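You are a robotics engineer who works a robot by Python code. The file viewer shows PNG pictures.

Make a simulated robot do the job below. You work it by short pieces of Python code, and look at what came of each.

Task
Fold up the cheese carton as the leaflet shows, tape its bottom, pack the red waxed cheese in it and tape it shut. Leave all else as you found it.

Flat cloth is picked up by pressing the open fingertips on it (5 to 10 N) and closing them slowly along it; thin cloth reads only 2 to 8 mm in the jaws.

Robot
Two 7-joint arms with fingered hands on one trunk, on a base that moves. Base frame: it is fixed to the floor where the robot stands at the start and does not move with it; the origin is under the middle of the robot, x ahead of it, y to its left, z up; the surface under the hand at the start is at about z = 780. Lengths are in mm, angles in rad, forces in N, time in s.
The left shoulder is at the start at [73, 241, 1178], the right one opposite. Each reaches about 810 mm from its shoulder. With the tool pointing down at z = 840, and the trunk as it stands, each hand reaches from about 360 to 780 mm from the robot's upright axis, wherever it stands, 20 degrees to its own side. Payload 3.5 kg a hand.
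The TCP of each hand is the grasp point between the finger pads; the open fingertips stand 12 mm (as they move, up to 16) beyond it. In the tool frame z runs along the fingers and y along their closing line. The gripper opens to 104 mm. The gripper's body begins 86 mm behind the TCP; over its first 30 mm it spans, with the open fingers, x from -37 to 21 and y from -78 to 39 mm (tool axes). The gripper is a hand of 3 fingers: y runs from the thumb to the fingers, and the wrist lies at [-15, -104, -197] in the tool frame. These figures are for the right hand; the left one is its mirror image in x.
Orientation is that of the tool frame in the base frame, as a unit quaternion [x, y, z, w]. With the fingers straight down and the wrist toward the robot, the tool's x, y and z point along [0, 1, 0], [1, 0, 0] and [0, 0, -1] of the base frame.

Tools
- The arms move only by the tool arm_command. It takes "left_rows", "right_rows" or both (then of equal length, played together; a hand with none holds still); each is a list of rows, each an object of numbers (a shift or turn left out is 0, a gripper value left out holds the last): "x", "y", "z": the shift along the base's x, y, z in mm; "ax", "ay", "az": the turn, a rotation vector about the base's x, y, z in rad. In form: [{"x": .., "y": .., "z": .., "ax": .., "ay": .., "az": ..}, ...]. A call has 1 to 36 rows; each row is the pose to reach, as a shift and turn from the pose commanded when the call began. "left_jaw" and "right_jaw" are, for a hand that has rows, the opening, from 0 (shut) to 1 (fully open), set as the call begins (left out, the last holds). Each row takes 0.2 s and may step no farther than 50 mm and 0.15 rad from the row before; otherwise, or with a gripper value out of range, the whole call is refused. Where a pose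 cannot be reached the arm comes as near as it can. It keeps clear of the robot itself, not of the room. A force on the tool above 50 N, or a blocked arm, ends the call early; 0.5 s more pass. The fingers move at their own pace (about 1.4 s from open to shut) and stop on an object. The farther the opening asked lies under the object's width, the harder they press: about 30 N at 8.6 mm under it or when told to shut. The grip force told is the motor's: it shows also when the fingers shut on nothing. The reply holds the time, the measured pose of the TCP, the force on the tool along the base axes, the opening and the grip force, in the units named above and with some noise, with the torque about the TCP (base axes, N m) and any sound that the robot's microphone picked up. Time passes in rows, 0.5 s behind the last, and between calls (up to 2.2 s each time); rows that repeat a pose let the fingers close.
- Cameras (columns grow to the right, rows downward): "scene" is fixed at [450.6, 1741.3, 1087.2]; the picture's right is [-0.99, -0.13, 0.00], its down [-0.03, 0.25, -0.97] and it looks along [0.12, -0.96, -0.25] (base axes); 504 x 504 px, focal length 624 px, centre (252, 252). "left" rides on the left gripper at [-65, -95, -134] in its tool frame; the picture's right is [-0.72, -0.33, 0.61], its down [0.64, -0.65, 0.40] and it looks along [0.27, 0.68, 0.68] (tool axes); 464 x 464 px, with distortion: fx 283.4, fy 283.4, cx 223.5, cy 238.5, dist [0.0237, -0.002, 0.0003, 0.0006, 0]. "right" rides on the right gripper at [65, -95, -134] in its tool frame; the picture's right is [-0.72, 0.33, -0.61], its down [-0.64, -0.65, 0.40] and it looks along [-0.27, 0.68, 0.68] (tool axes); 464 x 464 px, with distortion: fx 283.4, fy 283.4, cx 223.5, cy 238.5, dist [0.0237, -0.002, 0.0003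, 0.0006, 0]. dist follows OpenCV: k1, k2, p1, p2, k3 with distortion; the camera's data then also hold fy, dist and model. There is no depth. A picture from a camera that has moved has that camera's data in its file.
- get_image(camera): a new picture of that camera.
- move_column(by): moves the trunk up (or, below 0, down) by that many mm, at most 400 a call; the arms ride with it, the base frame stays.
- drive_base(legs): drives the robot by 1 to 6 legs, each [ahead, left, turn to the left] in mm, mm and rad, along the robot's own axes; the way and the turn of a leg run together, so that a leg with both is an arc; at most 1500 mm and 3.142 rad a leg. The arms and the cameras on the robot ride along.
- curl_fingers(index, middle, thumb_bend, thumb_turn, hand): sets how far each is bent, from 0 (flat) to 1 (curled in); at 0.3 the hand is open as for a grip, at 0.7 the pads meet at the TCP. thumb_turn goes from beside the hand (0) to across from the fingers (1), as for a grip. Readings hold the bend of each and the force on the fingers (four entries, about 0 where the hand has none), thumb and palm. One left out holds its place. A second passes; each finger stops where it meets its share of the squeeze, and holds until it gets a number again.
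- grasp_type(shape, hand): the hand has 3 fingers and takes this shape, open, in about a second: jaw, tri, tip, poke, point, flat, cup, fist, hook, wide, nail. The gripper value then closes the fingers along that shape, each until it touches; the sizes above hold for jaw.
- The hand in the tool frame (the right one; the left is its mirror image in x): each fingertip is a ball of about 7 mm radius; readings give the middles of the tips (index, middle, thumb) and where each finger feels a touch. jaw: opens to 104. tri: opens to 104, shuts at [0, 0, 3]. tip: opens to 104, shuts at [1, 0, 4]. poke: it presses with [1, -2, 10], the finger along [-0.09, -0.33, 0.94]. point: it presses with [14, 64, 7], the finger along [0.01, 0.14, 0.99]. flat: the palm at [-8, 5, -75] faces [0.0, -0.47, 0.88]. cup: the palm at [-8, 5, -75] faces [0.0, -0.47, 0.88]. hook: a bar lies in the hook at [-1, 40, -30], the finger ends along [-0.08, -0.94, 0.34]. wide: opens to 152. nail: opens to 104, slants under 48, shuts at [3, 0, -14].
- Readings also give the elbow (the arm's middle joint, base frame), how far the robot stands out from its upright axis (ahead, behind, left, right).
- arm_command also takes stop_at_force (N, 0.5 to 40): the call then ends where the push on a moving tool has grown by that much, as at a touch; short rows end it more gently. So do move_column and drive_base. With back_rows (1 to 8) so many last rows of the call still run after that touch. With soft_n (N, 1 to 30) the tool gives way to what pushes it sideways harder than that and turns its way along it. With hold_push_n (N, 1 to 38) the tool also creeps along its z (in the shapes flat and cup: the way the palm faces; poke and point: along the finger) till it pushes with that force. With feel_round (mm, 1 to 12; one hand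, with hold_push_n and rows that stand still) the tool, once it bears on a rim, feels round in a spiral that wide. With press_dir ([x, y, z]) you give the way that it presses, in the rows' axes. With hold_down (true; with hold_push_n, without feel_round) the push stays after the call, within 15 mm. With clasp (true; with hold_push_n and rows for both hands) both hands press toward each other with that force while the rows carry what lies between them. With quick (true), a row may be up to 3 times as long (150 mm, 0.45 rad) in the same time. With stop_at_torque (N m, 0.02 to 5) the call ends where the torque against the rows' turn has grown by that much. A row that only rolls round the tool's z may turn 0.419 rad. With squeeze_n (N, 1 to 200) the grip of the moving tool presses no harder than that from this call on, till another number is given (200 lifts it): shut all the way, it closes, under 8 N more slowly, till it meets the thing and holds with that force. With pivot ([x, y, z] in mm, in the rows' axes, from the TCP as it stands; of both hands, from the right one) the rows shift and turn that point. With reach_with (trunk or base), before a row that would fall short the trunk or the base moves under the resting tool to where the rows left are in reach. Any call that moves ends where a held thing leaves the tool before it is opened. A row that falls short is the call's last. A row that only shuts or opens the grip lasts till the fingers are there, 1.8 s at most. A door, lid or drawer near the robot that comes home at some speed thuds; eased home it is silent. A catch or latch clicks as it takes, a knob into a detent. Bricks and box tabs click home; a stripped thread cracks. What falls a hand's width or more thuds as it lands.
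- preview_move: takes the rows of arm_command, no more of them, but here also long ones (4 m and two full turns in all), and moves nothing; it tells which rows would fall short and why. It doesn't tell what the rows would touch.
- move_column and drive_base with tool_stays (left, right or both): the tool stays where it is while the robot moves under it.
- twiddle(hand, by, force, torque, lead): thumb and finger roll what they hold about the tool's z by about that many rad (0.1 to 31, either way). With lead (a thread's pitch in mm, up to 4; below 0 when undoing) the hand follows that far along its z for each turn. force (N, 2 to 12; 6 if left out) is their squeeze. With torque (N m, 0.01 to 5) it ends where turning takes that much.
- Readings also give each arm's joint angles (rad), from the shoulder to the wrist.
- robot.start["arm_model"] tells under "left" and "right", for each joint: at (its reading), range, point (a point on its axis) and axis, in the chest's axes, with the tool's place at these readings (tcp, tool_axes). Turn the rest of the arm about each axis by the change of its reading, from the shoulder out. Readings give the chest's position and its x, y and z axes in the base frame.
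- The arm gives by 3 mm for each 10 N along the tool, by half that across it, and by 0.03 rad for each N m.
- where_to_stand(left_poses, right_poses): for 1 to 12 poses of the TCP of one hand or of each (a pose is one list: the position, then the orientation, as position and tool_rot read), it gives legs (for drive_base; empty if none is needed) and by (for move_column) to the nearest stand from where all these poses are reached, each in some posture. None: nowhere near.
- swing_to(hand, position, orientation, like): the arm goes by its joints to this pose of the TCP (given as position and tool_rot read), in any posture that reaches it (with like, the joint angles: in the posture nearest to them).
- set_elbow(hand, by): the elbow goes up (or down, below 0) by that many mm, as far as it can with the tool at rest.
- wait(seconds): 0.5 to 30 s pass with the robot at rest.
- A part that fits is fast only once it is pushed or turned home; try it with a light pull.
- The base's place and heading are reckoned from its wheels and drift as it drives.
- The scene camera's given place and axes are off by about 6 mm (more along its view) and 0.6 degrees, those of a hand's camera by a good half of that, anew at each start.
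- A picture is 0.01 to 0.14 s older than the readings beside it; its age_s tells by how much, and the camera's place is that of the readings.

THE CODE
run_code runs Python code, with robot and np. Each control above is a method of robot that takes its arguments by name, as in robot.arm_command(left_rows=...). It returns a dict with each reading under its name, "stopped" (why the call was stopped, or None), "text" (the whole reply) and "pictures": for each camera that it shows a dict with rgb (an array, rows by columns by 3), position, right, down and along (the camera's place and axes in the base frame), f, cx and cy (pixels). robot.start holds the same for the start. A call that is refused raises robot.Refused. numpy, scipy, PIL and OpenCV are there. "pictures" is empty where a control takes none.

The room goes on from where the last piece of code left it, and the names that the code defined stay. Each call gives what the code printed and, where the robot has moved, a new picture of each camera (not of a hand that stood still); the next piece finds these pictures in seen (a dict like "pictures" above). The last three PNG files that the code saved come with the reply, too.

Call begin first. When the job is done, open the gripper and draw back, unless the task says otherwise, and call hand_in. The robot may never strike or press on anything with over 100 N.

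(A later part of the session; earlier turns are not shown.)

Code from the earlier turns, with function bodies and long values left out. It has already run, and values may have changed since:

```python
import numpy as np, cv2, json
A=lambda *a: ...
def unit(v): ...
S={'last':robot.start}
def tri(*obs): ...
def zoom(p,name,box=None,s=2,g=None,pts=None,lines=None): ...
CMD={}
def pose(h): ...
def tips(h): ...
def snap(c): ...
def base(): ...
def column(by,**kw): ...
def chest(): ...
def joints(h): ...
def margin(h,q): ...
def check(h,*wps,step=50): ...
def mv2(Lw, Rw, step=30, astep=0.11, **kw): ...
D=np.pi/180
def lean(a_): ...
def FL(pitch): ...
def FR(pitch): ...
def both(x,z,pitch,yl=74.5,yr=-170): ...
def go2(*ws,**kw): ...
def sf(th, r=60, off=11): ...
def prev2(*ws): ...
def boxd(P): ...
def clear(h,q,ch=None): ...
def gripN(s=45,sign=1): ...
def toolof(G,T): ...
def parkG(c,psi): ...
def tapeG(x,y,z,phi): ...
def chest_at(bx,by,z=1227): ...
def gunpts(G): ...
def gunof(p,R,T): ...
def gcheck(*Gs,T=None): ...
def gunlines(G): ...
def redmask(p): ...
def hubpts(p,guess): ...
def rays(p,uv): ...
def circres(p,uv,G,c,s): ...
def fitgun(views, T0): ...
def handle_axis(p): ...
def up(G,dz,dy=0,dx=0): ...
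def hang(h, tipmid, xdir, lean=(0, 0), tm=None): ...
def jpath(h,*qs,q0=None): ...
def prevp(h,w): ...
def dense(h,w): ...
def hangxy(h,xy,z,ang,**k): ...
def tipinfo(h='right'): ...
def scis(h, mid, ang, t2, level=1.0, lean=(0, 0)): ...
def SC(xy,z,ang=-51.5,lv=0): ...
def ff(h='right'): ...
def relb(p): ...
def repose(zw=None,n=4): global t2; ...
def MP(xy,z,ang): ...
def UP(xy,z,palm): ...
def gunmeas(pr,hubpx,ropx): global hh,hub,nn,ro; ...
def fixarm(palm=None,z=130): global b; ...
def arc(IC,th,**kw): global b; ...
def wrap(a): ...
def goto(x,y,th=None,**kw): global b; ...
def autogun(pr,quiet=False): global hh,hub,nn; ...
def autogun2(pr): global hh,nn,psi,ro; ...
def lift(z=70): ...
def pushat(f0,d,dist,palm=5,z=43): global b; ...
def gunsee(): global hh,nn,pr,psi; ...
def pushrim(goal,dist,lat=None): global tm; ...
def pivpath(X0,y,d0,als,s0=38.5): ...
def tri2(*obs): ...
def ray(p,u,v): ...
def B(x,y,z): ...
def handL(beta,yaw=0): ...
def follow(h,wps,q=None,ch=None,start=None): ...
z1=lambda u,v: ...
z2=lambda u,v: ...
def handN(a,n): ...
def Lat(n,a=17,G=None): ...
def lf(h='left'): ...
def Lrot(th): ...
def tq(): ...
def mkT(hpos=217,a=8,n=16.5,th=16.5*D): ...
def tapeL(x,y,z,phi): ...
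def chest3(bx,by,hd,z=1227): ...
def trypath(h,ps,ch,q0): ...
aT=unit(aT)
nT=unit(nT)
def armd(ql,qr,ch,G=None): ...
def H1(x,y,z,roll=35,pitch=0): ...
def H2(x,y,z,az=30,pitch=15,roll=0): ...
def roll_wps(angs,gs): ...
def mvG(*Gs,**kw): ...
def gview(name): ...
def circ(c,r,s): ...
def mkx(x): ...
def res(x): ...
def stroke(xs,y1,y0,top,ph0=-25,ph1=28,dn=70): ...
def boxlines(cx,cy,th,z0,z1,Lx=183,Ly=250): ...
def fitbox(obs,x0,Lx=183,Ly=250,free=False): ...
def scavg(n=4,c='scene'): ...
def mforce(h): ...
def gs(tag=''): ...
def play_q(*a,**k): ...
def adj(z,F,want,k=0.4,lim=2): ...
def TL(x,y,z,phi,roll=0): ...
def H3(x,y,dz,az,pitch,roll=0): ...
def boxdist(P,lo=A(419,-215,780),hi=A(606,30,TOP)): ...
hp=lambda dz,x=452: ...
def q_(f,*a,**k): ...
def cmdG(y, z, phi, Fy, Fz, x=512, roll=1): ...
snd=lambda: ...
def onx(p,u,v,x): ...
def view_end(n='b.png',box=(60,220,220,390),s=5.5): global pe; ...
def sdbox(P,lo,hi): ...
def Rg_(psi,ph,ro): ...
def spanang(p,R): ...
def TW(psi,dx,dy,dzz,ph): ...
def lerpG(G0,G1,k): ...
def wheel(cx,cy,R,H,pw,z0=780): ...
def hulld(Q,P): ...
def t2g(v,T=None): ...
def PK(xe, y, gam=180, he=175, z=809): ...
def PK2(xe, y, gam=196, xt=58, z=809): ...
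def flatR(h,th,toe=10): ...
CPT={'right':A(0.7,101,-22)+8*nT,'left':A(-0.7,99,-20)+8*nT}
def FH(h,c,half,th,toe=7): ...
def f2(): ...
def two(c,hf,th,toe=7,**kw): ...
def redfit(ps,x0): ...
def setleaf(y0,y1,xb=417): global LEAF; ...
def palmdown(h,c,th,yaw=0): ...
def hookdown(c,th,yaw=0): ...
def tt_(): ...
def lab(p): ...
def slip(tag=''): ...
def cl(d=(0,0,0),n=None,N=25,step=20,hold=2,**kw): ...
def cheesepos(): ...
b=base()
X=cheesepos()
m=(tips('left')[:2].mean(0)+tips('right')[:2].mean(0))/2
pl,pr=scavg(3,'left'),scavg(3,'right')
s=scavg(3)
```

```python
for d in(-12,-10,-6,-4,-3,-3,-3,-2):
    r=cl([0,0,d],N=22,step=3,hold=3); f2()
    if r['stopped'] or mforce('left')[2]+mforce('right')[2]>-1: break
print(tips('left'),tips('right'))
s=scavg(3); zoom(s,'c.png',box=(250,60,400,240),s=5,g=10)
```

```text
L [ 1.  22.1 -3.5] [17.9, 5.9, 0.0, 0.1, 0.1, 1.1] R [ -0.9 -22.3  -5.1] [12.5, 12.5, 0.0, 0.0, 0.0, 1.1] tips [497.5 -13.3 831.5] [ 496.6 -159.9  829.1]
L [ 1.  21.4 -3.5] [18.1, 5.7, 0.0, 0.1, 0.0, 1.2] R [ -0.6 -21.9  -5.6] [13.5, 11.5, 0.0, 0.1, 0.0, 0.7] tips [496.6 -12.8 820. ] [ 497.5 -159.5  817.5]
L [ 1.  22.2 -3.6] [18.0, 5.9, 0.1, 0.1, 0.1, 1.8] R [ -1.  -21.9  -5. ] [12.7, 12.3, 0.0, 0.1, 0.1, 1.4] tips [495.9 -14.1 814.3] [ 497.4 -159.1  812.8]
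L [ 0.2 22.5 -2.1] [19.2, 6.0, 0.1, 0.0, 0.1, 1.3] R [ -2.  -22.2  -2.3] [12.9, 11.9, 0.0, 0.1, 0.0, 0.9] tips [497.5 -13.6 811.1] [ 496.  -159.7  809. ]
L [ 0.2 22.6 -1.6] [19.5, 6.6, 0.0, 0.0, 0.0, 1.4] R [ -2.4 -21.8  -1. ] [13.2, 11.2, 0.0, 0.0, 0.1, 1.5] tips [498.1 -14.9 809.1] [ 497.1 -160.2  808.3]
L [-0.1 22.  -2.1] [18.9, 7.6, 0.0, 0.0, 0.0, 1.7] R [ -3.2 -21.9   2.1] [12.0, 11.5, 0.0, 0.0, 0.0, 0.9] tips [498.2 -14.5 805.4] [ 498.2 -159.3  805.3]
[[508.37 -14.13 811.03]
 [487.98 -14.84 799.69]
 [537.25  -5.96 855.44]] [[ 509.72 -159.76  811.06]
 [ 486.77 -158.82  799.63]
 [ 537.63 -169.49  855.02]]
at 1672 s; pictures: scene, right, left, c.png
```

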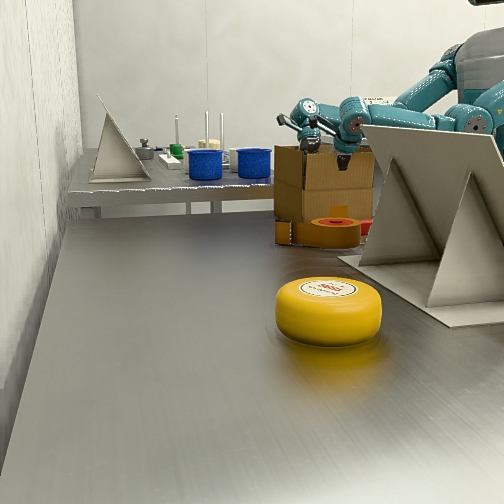

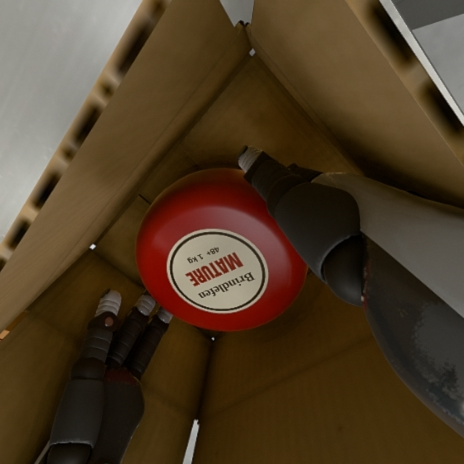

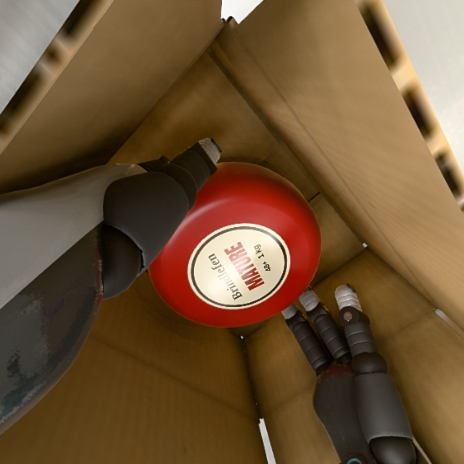

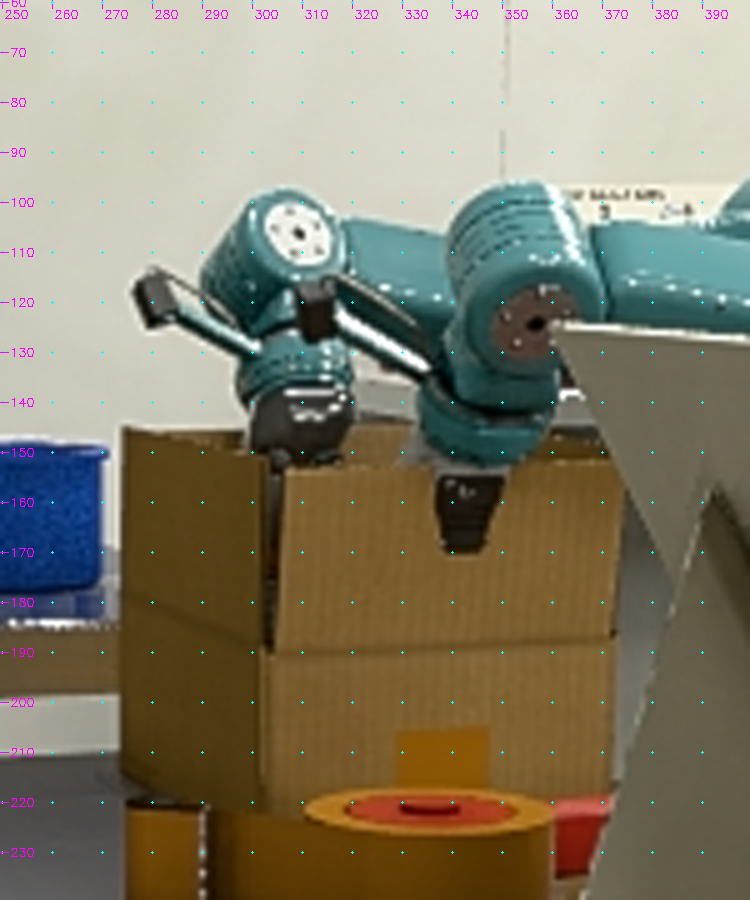

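```python
def eq(h):
    p,R=pose(h); c=p+R@CPT[h]; a=R@unit(aT); return np.round(c,1),round(np.arcsin(abs(a[1]))/D,1)
print(eq('left'),eq('right'))
cL,cR=eq('left')[0],eq('right')[0]; cm=(cL+cR)/2; h0=(cL[1]-cR[1])/2; t0=eq('left')[1]; print(cm,h0)
for k in(.25,.5,.75,1):
    two([cm[0],cm[1],cm[2]+1.5],h0+(77-h0)*k,90,toe=t0+(4-t0)*k,step=3,astep=0.02,hold=3); f2()
```

```text
(array([497.8, -26.1, 808.5]), np.float64(9.8)) (array([ 498. , -151.9,  806.5]), np.float64(9.5))
[497.9 -89.  807.5] 62.900000000000006
L [ 0.7 20.3 -3. ] [16.3, 7.3, 0.1, 0.0, 0.0, 1.4] R [ -0.6 -19.1  -2.2] [10.0, 10.3, 0.0, 0.0, 0.1, 1.4] tips [497.9 -14.3 804.8] [ 496.3 -161.2  805.2]
L [ 0.1 15.7 -2.6] [12.8, 6.2, 0.0, 0.1, 0.0, 1.6] R [  0.1 -16.3  -3.4] [11.7, 9.0, 0.0, 0.1, 0.0, 1.4] tips [495.  -14.3 805.9] [ 495.9 -161.6  806.7]
L [ 0.6 12.7 -3.3] [9.8, 5.7, 0.0, 0.0, 0.1, 0.5] R [ -0.5 -12.8  -3.7] [6.8, 8.4, 0.0, 0.0, 0.0, 0.6] tips [495.7 -14.4 803.8] [ 495.9 -160.3  805.3]
L [ 0.2  9.9 -3.5] [7.4, 4.1, 0.0, 0.0, 0.0, 0.6] R [ 0.3 -9.7 -3. ] [4.9, 6.8, 0.0, 0.1, 0.1, 0.4] tips [494.4 -12.7 805.8] [ 495.9 -161.   806. ]
at 1678 s; pictures: scene, left
```

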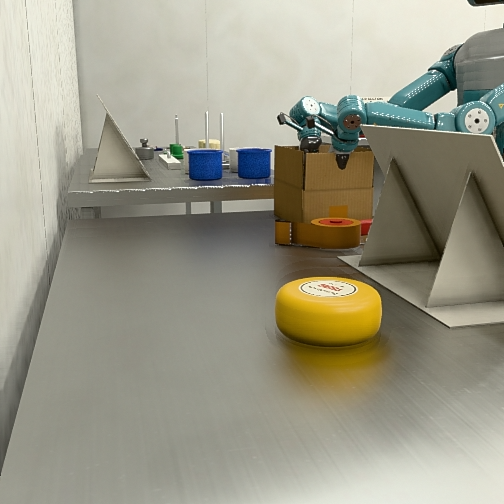

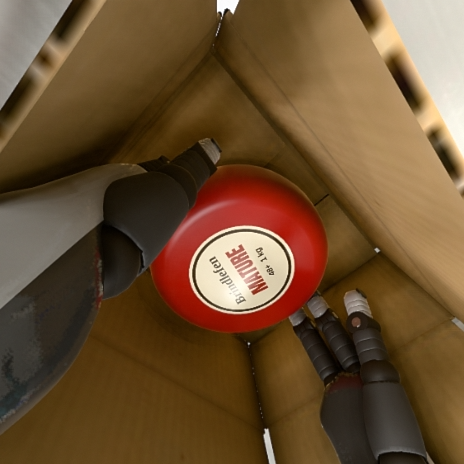

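```python
print(eq('left'),eq('right'))
for hf,toe in((82,3),(87,2),(92,1),(96,0),(100,-1)):
    two([cm[0],cm[1],cm[2]+1.5],hf,90,toe=toe,step=3,astep=0.02,hold=3); f2(); print('   ',eq('left'),eq('right'),list(CMD))
    L=S['last']
    if sum(L['left_finger forces'][:2]+L['right_finger forces'][:2])<0.8: break
```

```text
(array([494.8, -22.4, 807.5]), np.float64(6.6)) (array([ 495.8, -153.5,  807.2]), np.float64(6.8))
L [ 0.1  5.2 -1.7] [4.1, 2.0, 0.1, 0.0, 0.0, 0.6] R [-0.3 -5.3 -3.2] [1.4, 4.5, 0.0, 0.1, 0.1, 0.3] tips [494.1 -13.1 806. ] [ 495.9 -162.   806.6]
    (array([494.1, -22.1, 808. ]), np.float64(6.5)) (array([ 496.3, -155.5,  806.6]), np.float64(6.8)) ['left', 'right']
L [ 0.2  0.8 -1.2] [0.8, 0.5, 0.0, 0.0, 0.0, 0.7] R [-0.5 -1.4 -2.9] [0.0, 2.2, 0.0, 0.0, 0.0, 0.6] tips [493.1 -12.2 806.7] [ 495.1 -163.1  806.8]
    (array([493.9, -21.3, 807.9]), np.float64(6.0)) (array([ 495. , -156.4,  807.4]), np.float64(6.7)) ['left', 'right']
L [-0.4 -1.5 -0.3] [0.0, 0.5, 0.0, 0.0, 0.0, 2.2] R [0.2 1.1 0.1] [0.0, 0.0, 0.0, 0.1, 0.0, 1.1] tips [495.1 -11.4 807.5] [ 496.1 -168.2  807.3]
    (array([495.4, -17.4, 808.3]), np.float64(5.1)) (array([ 496.9, -160.1,  808.2]), np.float64(5.5)) []
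at 1683 s; pictures: scene, right, left
```

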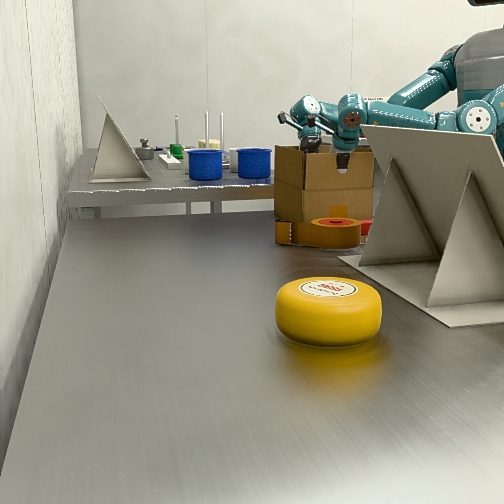

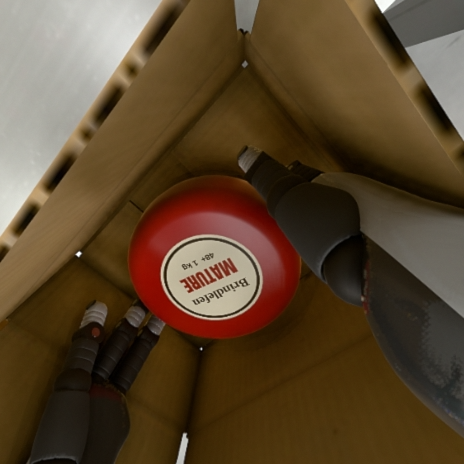

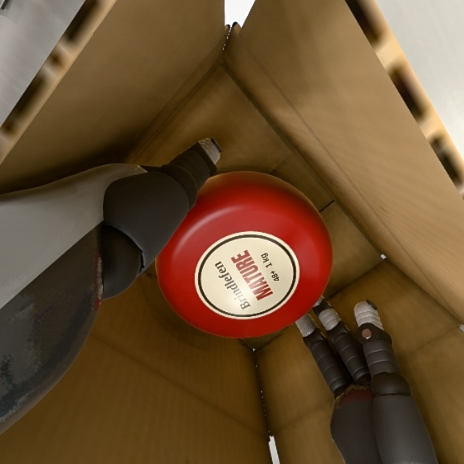

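```python
two([496,-88,811],77,90,toe=3,step=3,astep=0.02,hold=2); f2()
for z in(835,870,930,1010):
    two([496,-88,z],77,90,toe=3,step=7,hold=1); f2()
two([450,-88,1090],130,50,toe=5)
pl,pr=scavg(3,'left'),scavg(3,'right')
zoom(pl,'a.png',s=2,g=20,lines=boxlines(494,-89,0,780,972,184,242)); zoom(pr,'b.png',s=2,g=20,lines=boxlines(494,-89,0,780,972,184,242))
```

```text
L [-0.5 -4.5 -1.1] [0.0, 0.0, 0.1, 0.1, 0.0, 3.9] R [0.1 0.8 0.5] [0.0, 0.1, 0.1, 0.0, 0.0, 0.5] tips [494.2  -2.5 809.8] [ 494.4 -173.5  810.8]
L [ 0.2 -1.6  0.8] [0.0, 0.0, 0.1, 0.1, 0.0, 1.1] R [-0.3  1.7  0.9] [0.0, 0.0, 0.0, 0.1, 0.0, 0.8] tips [493.6   0.6 834.9] [ 495.2 -174.   832.7]
L [-0.4 -0.4 -0.5] [0.0, 0.0, 0.1, 0.0, 0.0, 0.1] R [-0.9  0.4  0.8] [0.0, 0.1, 0.1, 0.0, 0.1, 0.0] tips [495.6   1.9 868.9] [ 493.7 -173.6  867.3]
L [-0.1  0.2  0.4] [0.1, 0.0, 0.0, 0.0, 0.0, 0.1] R [-0.7 -0.7  0.1] [0.1, 0.0, 0.0, 0.0, 0.0, 0.1] tips [494.1   1.7 928.9] [ 494.5 -174.5  929.9]
L [ 0.3  0.4 -0.2] [0.0, 0.0, 0.0, 0.0, 0.1, 0.0] R [-0.8 -0.   0.4] [0.0, 0.0, 0.1, 0.0, 0.0, 0.0] tips [ 494.1    0.1 1009.2] [ 494.9 -173.3 1009. ]
at 1694 s; pictures: scene, right, left, a.png, b.png
```

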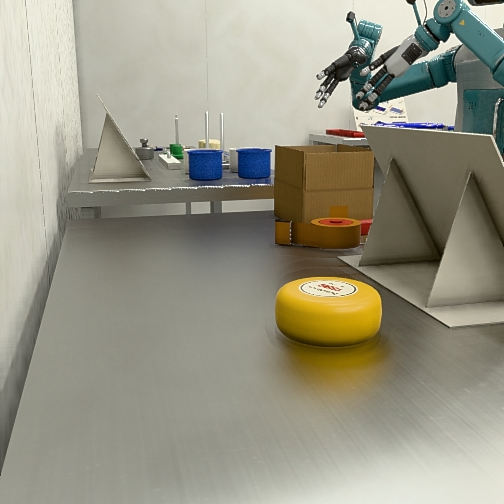

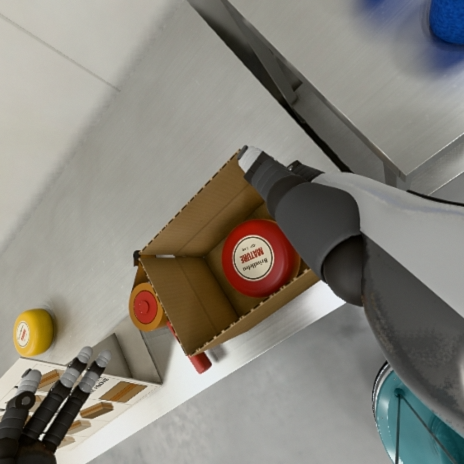

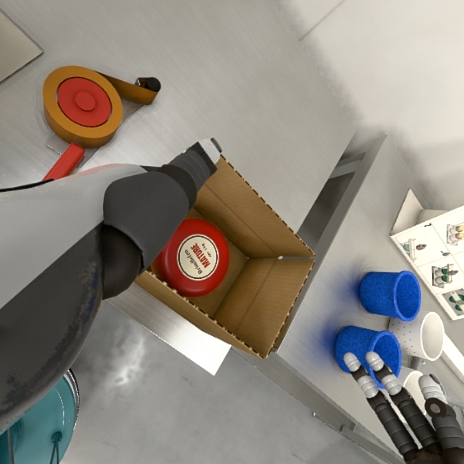

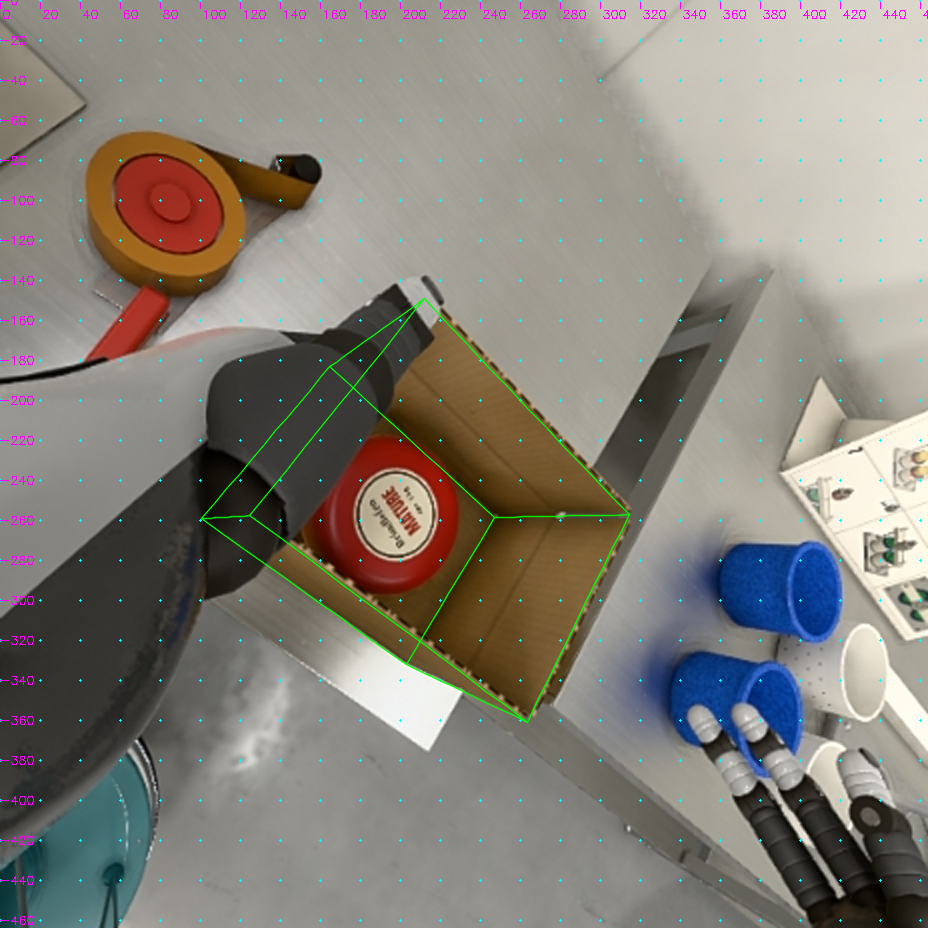

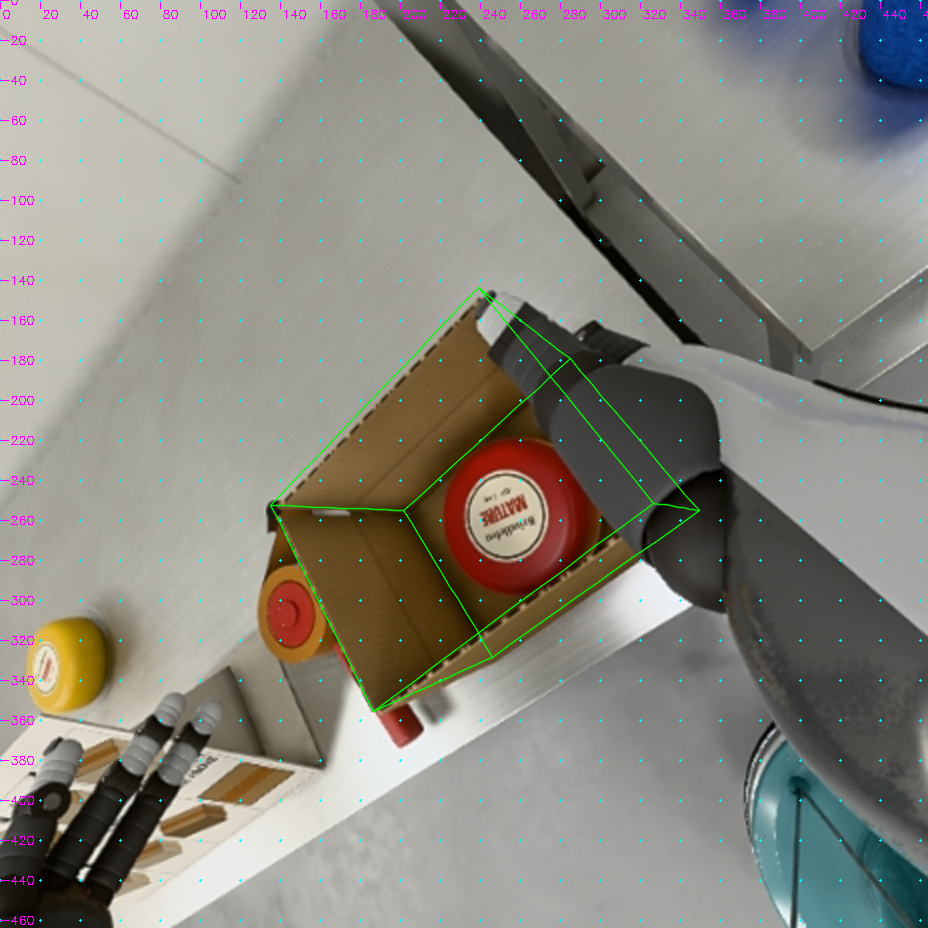

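```python
BX,BY=494,-89; HZ=881; HY=120
def MT(h,c,th=88,toe=6):
    R=flatR(h,th,toe); return A(c)-R@A(S['last'][h+'_fingertips'][1]),R
def sfp(h,al,rho=62,off=9):
    sg=1 if h=='left' else -1; a=al*D
    return MT(h,[BX-6,BY+sg*(HY-rho*np.sin(a)+off*np.cos(a)),HZ+rho*np.cos(a)+off*np.sin(a)])
def both(f,vals,**kw): return q_(mv2,[f('left',v) for v in vals],[f('right',v) for v in vals],**kw)
q_(mv2,[MT('left',[BX-6,BY+150,1010]),MT('left',[BX-6,BY+146,945])],[MT('right',[BX-6,BY-150,1010]),MT('right',[BX-6,BY-146,945])]); f2()
for vals in([0,10,20,30],[40,50,60],[70,80,90],[97,103]):
    r=both(sfp,vals,step=8,hold=3); f2()
    if r['stopped']: break
s=scavg(3); zoom(s,'c.png',box=(250,60,400,240),s=5,g=10)
```

```text
L [-0.4  0.4  1. ] [0.0, 0.1, 0.0, 0.0, 0.0, 0.1] R [ 0.4 -0.6 -0.1] [0.0, 0.1, 0.1, 0.0, 0.0, 0.0] tips [498.1  57.1 950.2] [ 499.2 -237.5  949.9]
L [0.4 4.6 1.6] [0.0, 4.8, 0.0, 0.1, 0.1, 0.0] R [ 0.1 -4.6  1.2] [0.1, 4.7, 0.0, 0.0, 0.1, 0.1] tips [497.4  16.1 945.6] [ 499.8 -192.7  946.3]
L [0.1 3.8 2.2] [0.0, 3.7, 0.0, 0.0, 0.0, 0.0] R [-0.1 -3.6  2.1] [0.0, 3.7, 0.0, 0.0, 0.1, 0.0] tips [496.5 -15.7 929.1] [ 499.3 -160.1  928.8]
L [-0.6 -1.3  3.4] [0.1, 3.6, 0.0, 0.0, 0.1, 0.1] R [0.3 1.  3.2] [0.0, 3.5, 0.0, 0.0, 0.1, 0.0] tips [499.  -28.1 897.6] [ 497.4 -150.4  896.5]
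L [ 0.5 -0.3  3. ] [0.0, 3.1, 0.0, 0.0, 0.0, 0.0] R [ 0.2 -0.3  3.4] [0.1, 2.9, 0.0, 0.1, 0.1, 0.0] tips [497.6 -28.3 882.5] [ 498.8 -146.7  883. ]
at 1706 s; pictures: scene, right, left, c.png
```

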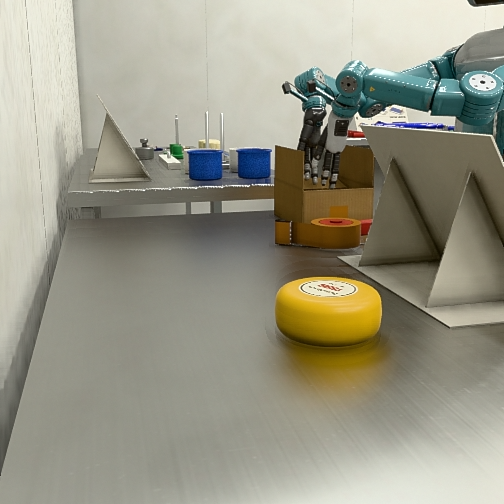

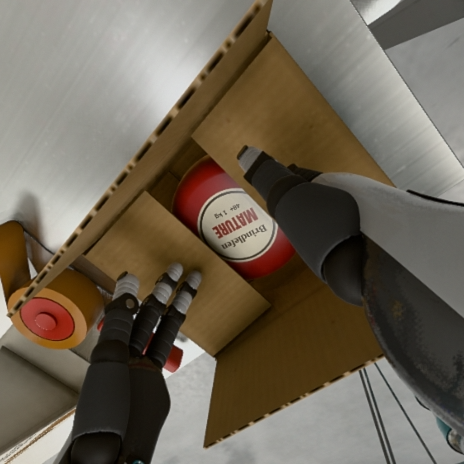

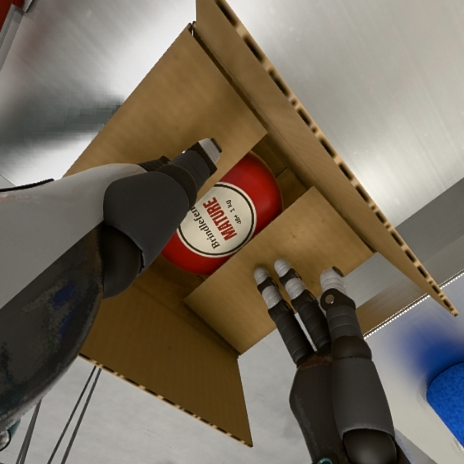

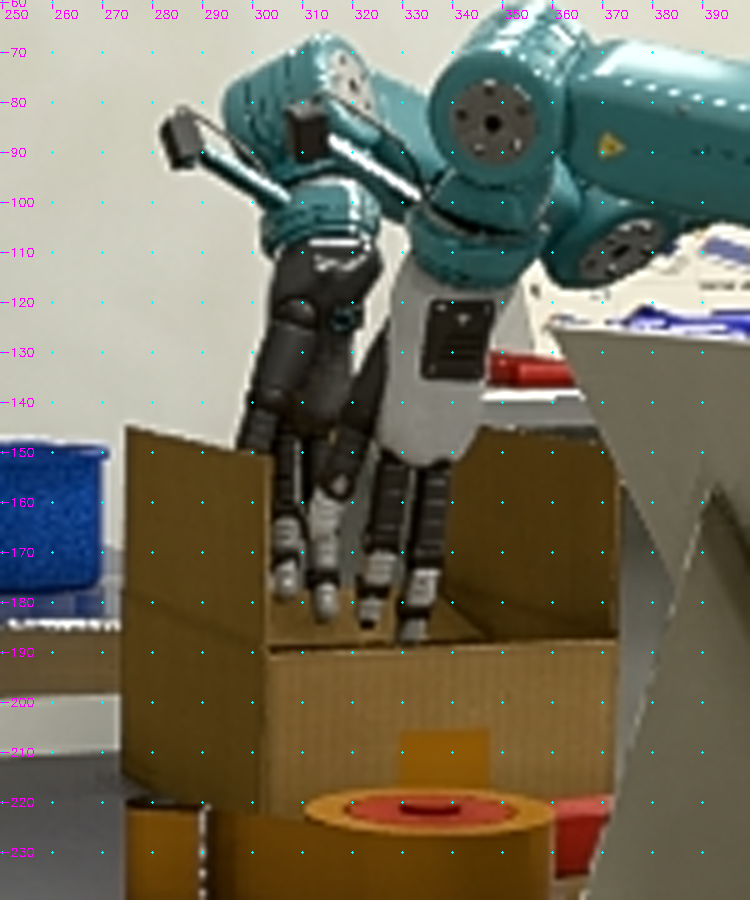

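```python
for v in(107,110,113,116):
    r=both(sfp,[v],step=3,hold=3); f2()
    if r['stopped'] or mforce('left')[2]>5: break
both(sfp,[100,85,70],step=8)
q_(mv2,[MT('left',[BX-6,BY+75,1010])],[MT('right',[BX-6,BY-75,1010])]); 
two([450,-88,1090],130,50,toe=5)
s=scavg(3); zoom(s,'c.png',box=(250,110,400,240),s=6,g=10)
pl=scavg(3,'left'); zoom(pl,'a.png',box=(100,120,360,380),s=3.5,g=20,lines=boxlines(494,-89,0,780,881,184,242))
```

```text
L [ 0.2 -0.2  2.6] [0.0, 2.5, 0.0, 0.0, 0.1, 0.1] R [-0.1 -0.3  2.8] [0.1, 2.6, 0.1, 0.0, 0.1, 0.0] tips [495.2 -30.4 878.6] [ 497.9 -145.3  881.4]
L [-0.9 -1.3  2. ] [0.0, 2.4, 0.0, 0.0, 0.0, 0.1] R [0.3 3.  4.4] [0.0, 4.6, 0.0, 0.1, 0.0, 0.1] tips [495.9 -27.7 876.3] [ 498.1 -146.3  874.9]
L [-0.8 -0.1  7.4] [0.0, 6.9, 0.0, 0.0, 0.1, 0.0] R [0.4 4.  5. ] [0.0, 6.1, 0.0, 0.0, 0.0, 0.0] tips [497.3 -27.  874.1] [ 498.9 -150.   874. ]
at 1715 s; pictures: scene, right, left, c.png, a.png
```

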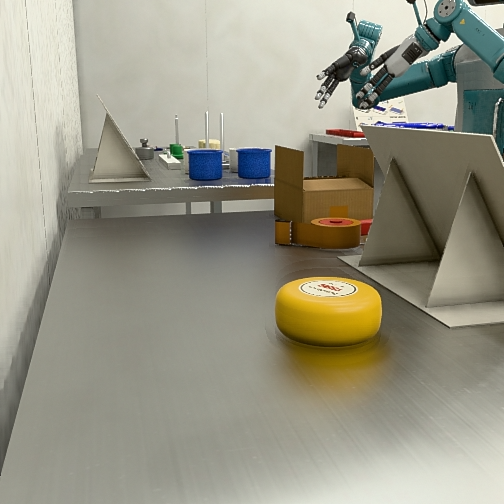

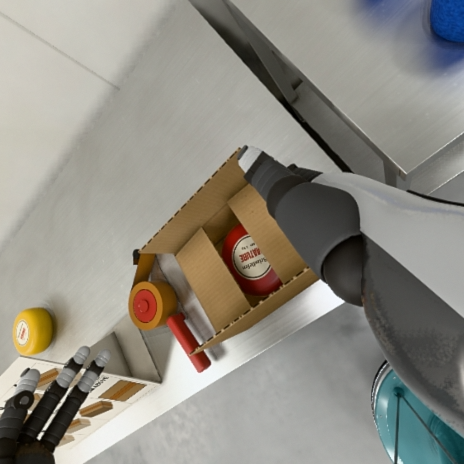

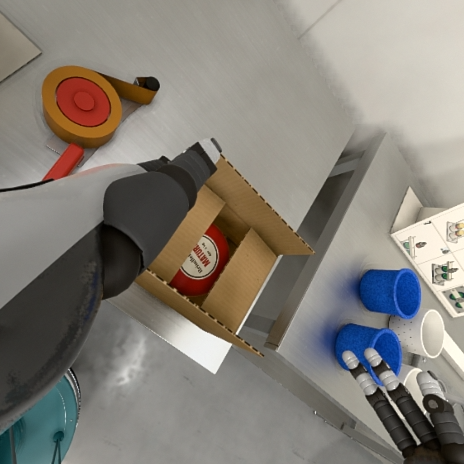

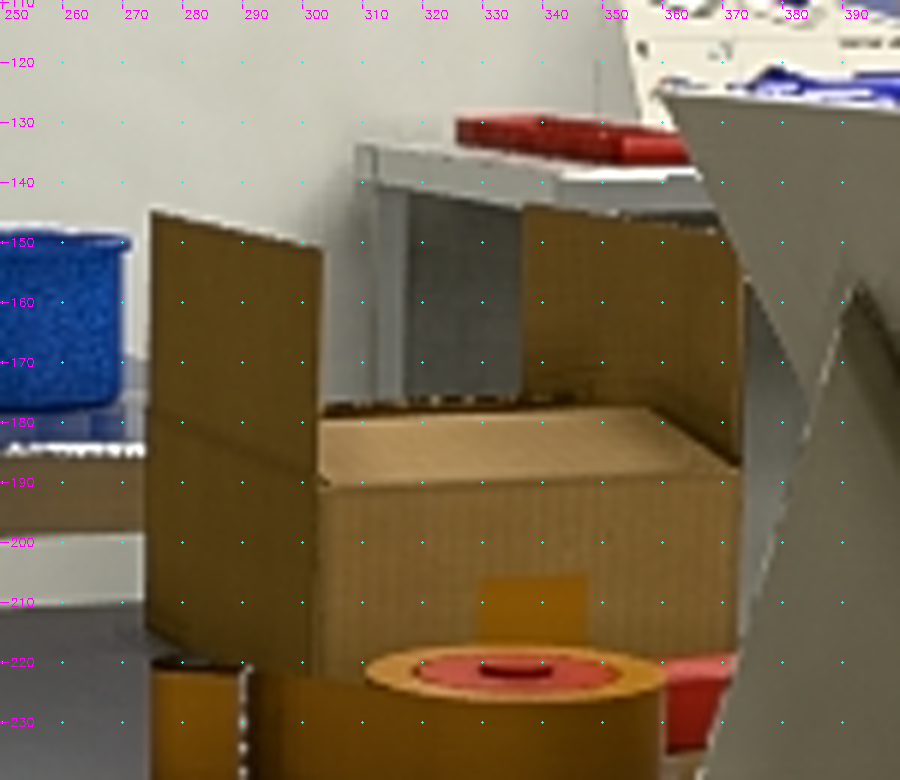

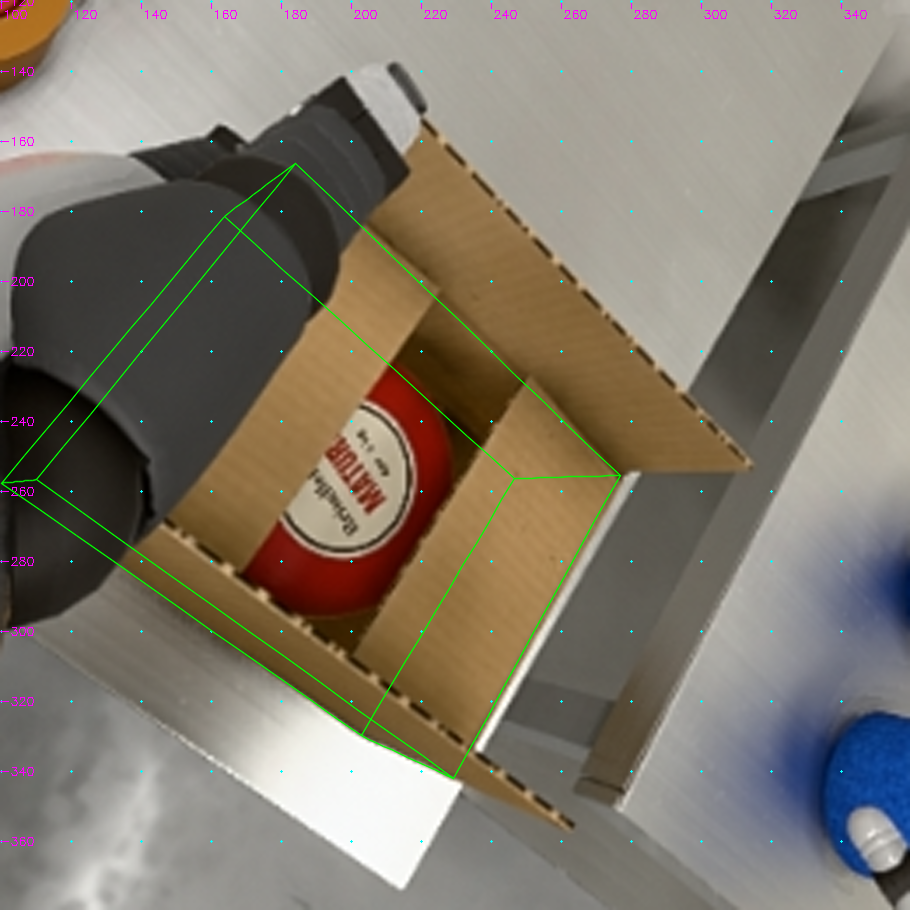

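```python
def handR(a,n):
    a=unit(A(a)); n=unit(A(n)-a*np.dot(n,a))
    Bt=np.array([unit(aT),unit(nT),np.cross(unit(aT),unit(nT))]).T
    return np.array([a,n,np.cross(a,n)]).T@Bt.T
RLF={'left':handR([-0.05,-0.42,-0.9],[-1,0,0]),'right':handR([0.3,0.42,-0.86],[-1,0,0])}
TMID={'left':A(10.5,104,-17.4),'right':A(-10.7,106,-20)}
HX=90
def lfp(h,al,rho=64,off=9,dz=0):
    sg=1 if h=='left' else -1; a=al*D; R=RLF[h]
    c=A(BX+sg*(HX-rho*np.sin(a)+off*np.cos(a)),BY+sg*14,HZ+2+rho*np.cos(a)+off*np.sin(a)+dz)
    return c-R@TMID[h],R
print(np.round(RLF['left']@A(-12.6,95.5,-24.8)-RLF['left']@TMID['left']),np.round(RLF['right']@A(12.2,95.5,-24.4)-RLF['right']@TMID['right']))
for bx,hd,z in((-10,0,1200),(30,0,1200),(0,-12,1200),(0,-12,1240)):
    ch=chest3(bx,-90,hd*D,z); O_={}
    for h in('left','right'):
        O_[h]=trypath(h,[lfp(h,-15,dz=70),lfp(h,-15),lfp(h,45),lfp(h,90)],ch,joints(h)); print((bx,hd,z),h,[(int(x[1]+100*x[2]),round(margin(h,x[0]),2)) for x in O_[h]],np.round(O_[h][1][3][3]))
    print('   ',[armd(a[0],b_[0],ch)[0] for a,b_ in zip(O_['left'],O_['right'])],[clear('left',a[0],ch)[0] for a in O_['left']])
```

```text
[  3. -16.  20.] [-4. 16. 19.]
(-10, 0, 1200) left [(48, 0.03), (59, 0.11), (0, 0.15), (0, 0.29)] [ 359.  151. 1175.]
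(-10, 0, 1200) right [(0, 0.33), (0, 0.31), (0, 0.57), (0, 0.7)] [ 304. -501. 1158.]
    [130, 162, 89, 52] [246, 184, 187, 160]
(30, 0, 1200) left [(12, 0.03), (17, 0.12), (0, 0.27), (0, 0.38)] [ 398.  130. 1179.]
(30, 0, 1200) right [(0, 0.18), (0, 0.16), (0, 0.41), (0, 0.53)] [ 341. -505. 1159.]
    [136, 178, 89, 52] [243, 185, 146, 130]
(0, -12, 1200) left [(0, 0.03), (0, 0.14), (0, 0.33), (0, 0.43)] [ 418.  130. 1180.]
(0, -12, 1200) right [(0, 0.51), (0, 0.49), (0, 0.7), (0, 0.7)] [ 273. -494. 1160.]
    [170, 173, 89, 52] [213, 180, 137, 122]
(0, -12, 1240) left [(3, 0.03), (5, 0.14), (0, 0.31), (0, 0.43)] [ 403.   94. 1206.]
(0, -12, 1240) right [(0, 0.53), (0, 0.54), (0, 0.72), (0, 0.67)] [ 257. -490. 1172.]
    [140, 149, 89, 52] [244, 210, 153, 138]
at 1715 s; pictures: none, as the robot has not moved
```

```python
RLF['left']=handR([0.25,-0.45,-0.86],[-1,0,0])
for bx,hd,z in((-10,0,1200),(-20,-10,1200)):
    ch=chest3(bx,-90,hd*D,z); O_={}
    for h in('left','right'):
        O_[h]=trypath(h,[lfp(h,-22,dz=70),lfp(h,-22),lfp(h,45),lfp(h,90)],ch,joints(h)); print((bx,hd,z),h,[(int(x[1]+100*x[2]),round(margin(h,x[0]),2)) for x in O_[h]],np.round(O_[h][1][3][3]))
    print('   ',[armd(a[0],b_[0],ch)[0] for a,b_ in zip(O_['left'],O_['right'])],[clear('left',a[0],ch)[0] for a in O_['left']])
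```

```text
(-10, 0, 1200) left [(0, 0.35), (0, 0.45), (0, 0.56), (0, 0.65)] [ 357.  179. 1166.]
(-10, 0, 1200) right [(0, 0.3), (0, 0.28), (0, 0.57), (0, 0.7)] [ 303. -502. 1155.]
    [183, 183, 65, 35] [203, 170, 159, 151]
(-20, -10, 1200) left [(0, 0.4), (0, 0.51), (0, 0.61), (0, 0.7)] [ 378.  214. 1160.]
(-20, -10, 1200) right [(0, 0.52), (0, 0.5), (0, 0.69), (0, 0.7)] [ 261. -493. 1157.]
    [183, 183, 65, 35] [178, 149, 148, 141]
at 1715 s; pictures: none, as the robot has not moved
```

```python
q_(goto,-20,-90,-10*D,tool_stays='both'); print(base())
up={h:lfp(h,-22,dz=85) for h in('left','right')}
for h in up: check(h,up[h])
q_(mv2,[up['left']],[up['right']]); f2()
pl,pr=scavg(3,'left'),scavg(3,'right')
zoom(pl,'a.png',s=2,g=20,lines=boxlines(BX,BY,0,881,971,184,238)); zoom(pr,'b.png',s=2,g=20,lines=boxlines(BX,BY,0,881,971,184,238))
```

```text
[-24.65 -92.89  -0.02]
left maxerr 0.0 0.0 margin 0.15 clear leaf/table [182 306 112] q [ 1.72  0.15 -1.23  0.65  1.82 -1.71  0.54] elbow [ 353.88  161.41 1212.53]
    every row is in reach
right maxerr 0.0 0.0 margin 0.06 clear leaf/table [424 306 122] q [ 1.61  0.62 -1.22  2.14  1.84 -1.42  1.49] elbow [ 299.53 -490.2  1184.59]
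    every row is in reach
L [0.  0.6 0.9] [0.0, 0.0, 0.0, 0.1, 0.1, 0.0] R [-0.1  0.9  0.2] [0.1, 0.1, 0.0, 0.0, 0.0, 0.0] tips [ 618.8  -82.6 1032.7] [ 370.6  -93.6 1034.4]
at 1722 s; pictures: scene, right, left, a.png, b.png
```

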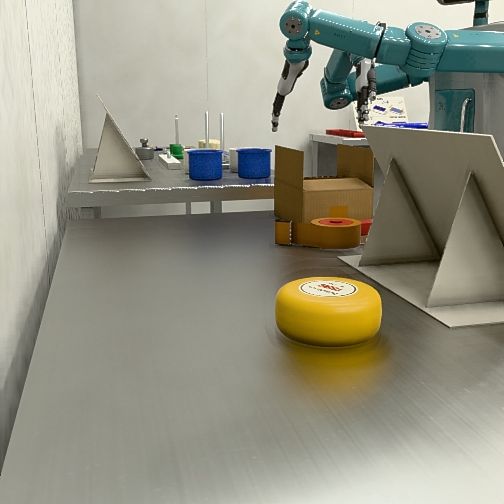

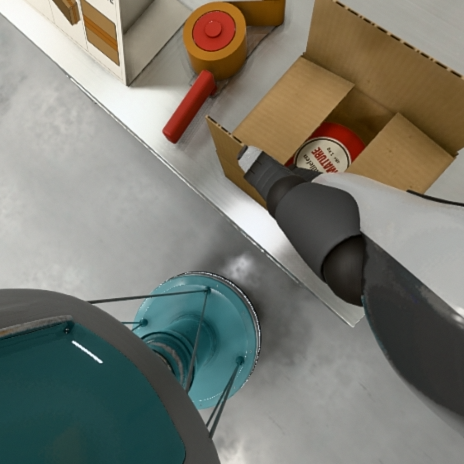

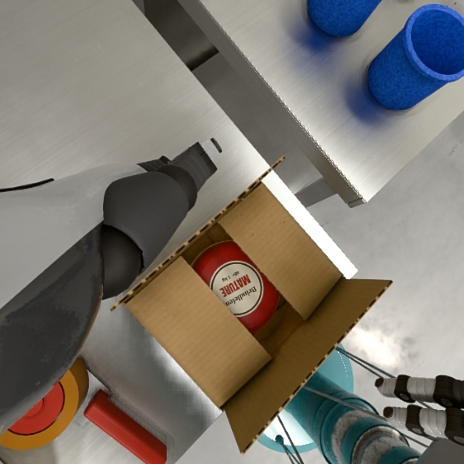

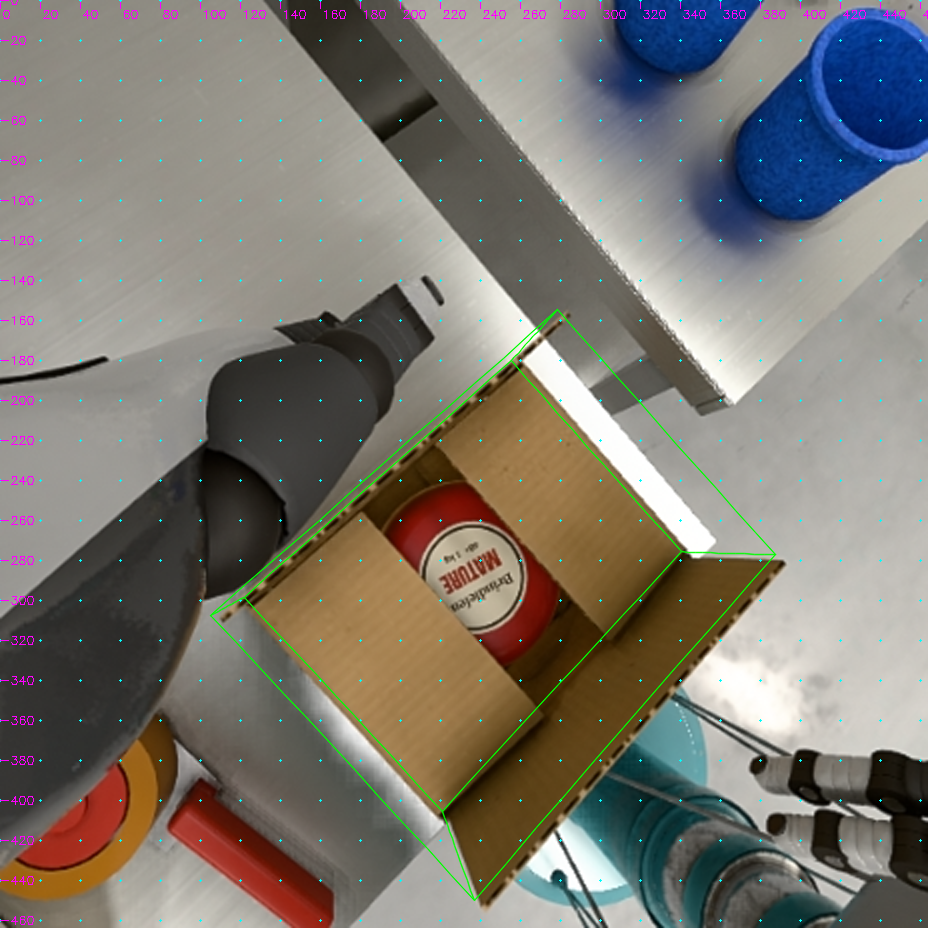

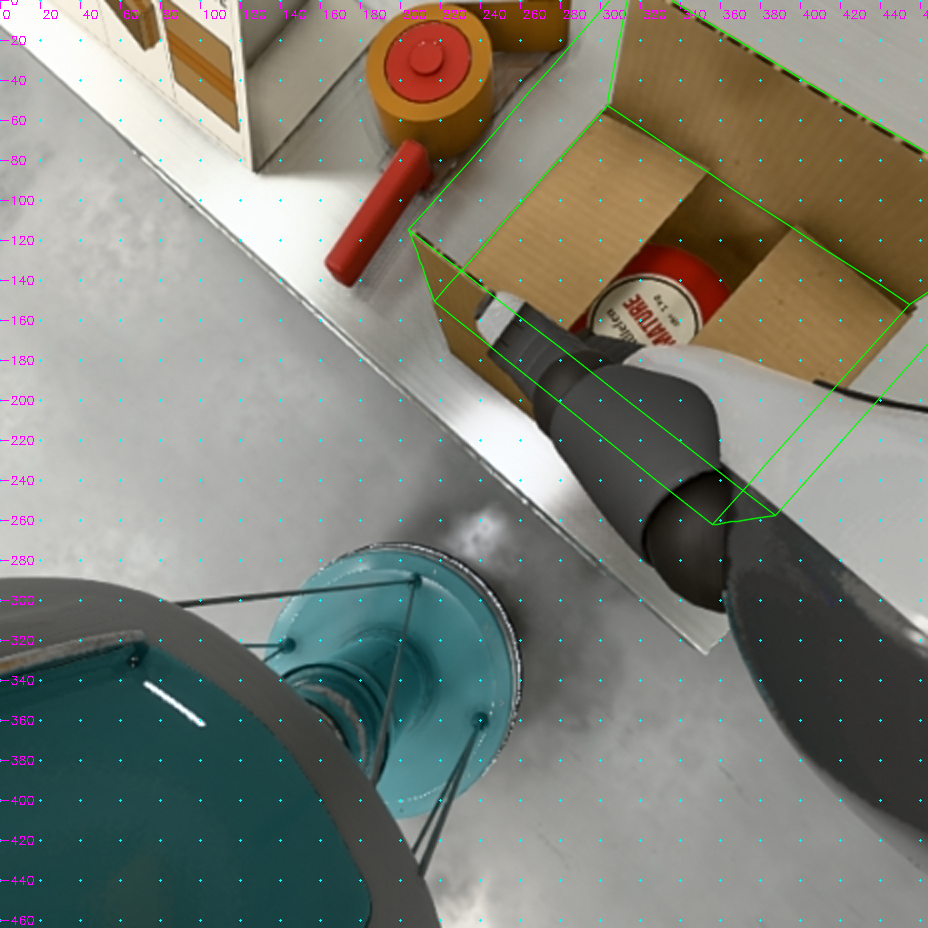

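```python
BX=491
q_(mv2,[lfp('left',-22)],[lfp('right',-22)],step=12); f2()
for vals in([-10,0,10],[20,30],[40,50,60],[70,80],[86],[90]):
    r=both(lfp,vals,step=6,hold=3); f2()
    if r['stopped'] or max(mforce('left')[2],mforce('right')[2])>9: break
s=scavg(3); zoom(s,'c.png',box=(250,80,400,240),s=5.5,g=10)
```

```text
L [-0.   0.2  0.1] [0.0, 0.0, 0.0, 0.1, 0.0, 0.0] R [-0.4  0.4  1.2] [0.0, 0.0, 0.0, 0.0, 0.0, 0.0] tips [614.9 -82.3 946.1] [365.8 -93.1 948.6]
L [ 2.1 -0.3 -0.1] [1.5, 0.6, 0.0, 0.0, 0.0, 0.1] R [-3.  -0.6 -0.1] [0.0, 3.1, 0.1, 0.1, 0.1, 0.0] tips [580.9 -82.2 955.6] [398.1 -94.3 956.6]
L [10.7 -0.2  0.7] [5.6, 6.4, 0.1, 0.1, 0.0, 0.0] R [-14.1  -3.8   8.9] [1.8, 16.8, 0.1, 0.1, 0.1, 0.0] tips [566.8 -81.6 954. ] [410.6 -94.4 954.2]
STOPPED stopped in row 6 (right hand): the force on the tool passed its limit at 52 N (the readings are from after the stop); the commanded pose is now the measured one
L [24.6  1.4 -3.4] [10.0, 11.9, 0.0, 0.0, 0.0, 0.0] R [-23.8  -2.3   7.3] [1.5, 23.8, 0.1, 0.0, 0.0, 0.0] tips [574.3 -70.6 956.1] [417.5 -89.3 948.9]
at 1730 s; hardest force stop 52 N; pictures: scene, right, left, c.png
```

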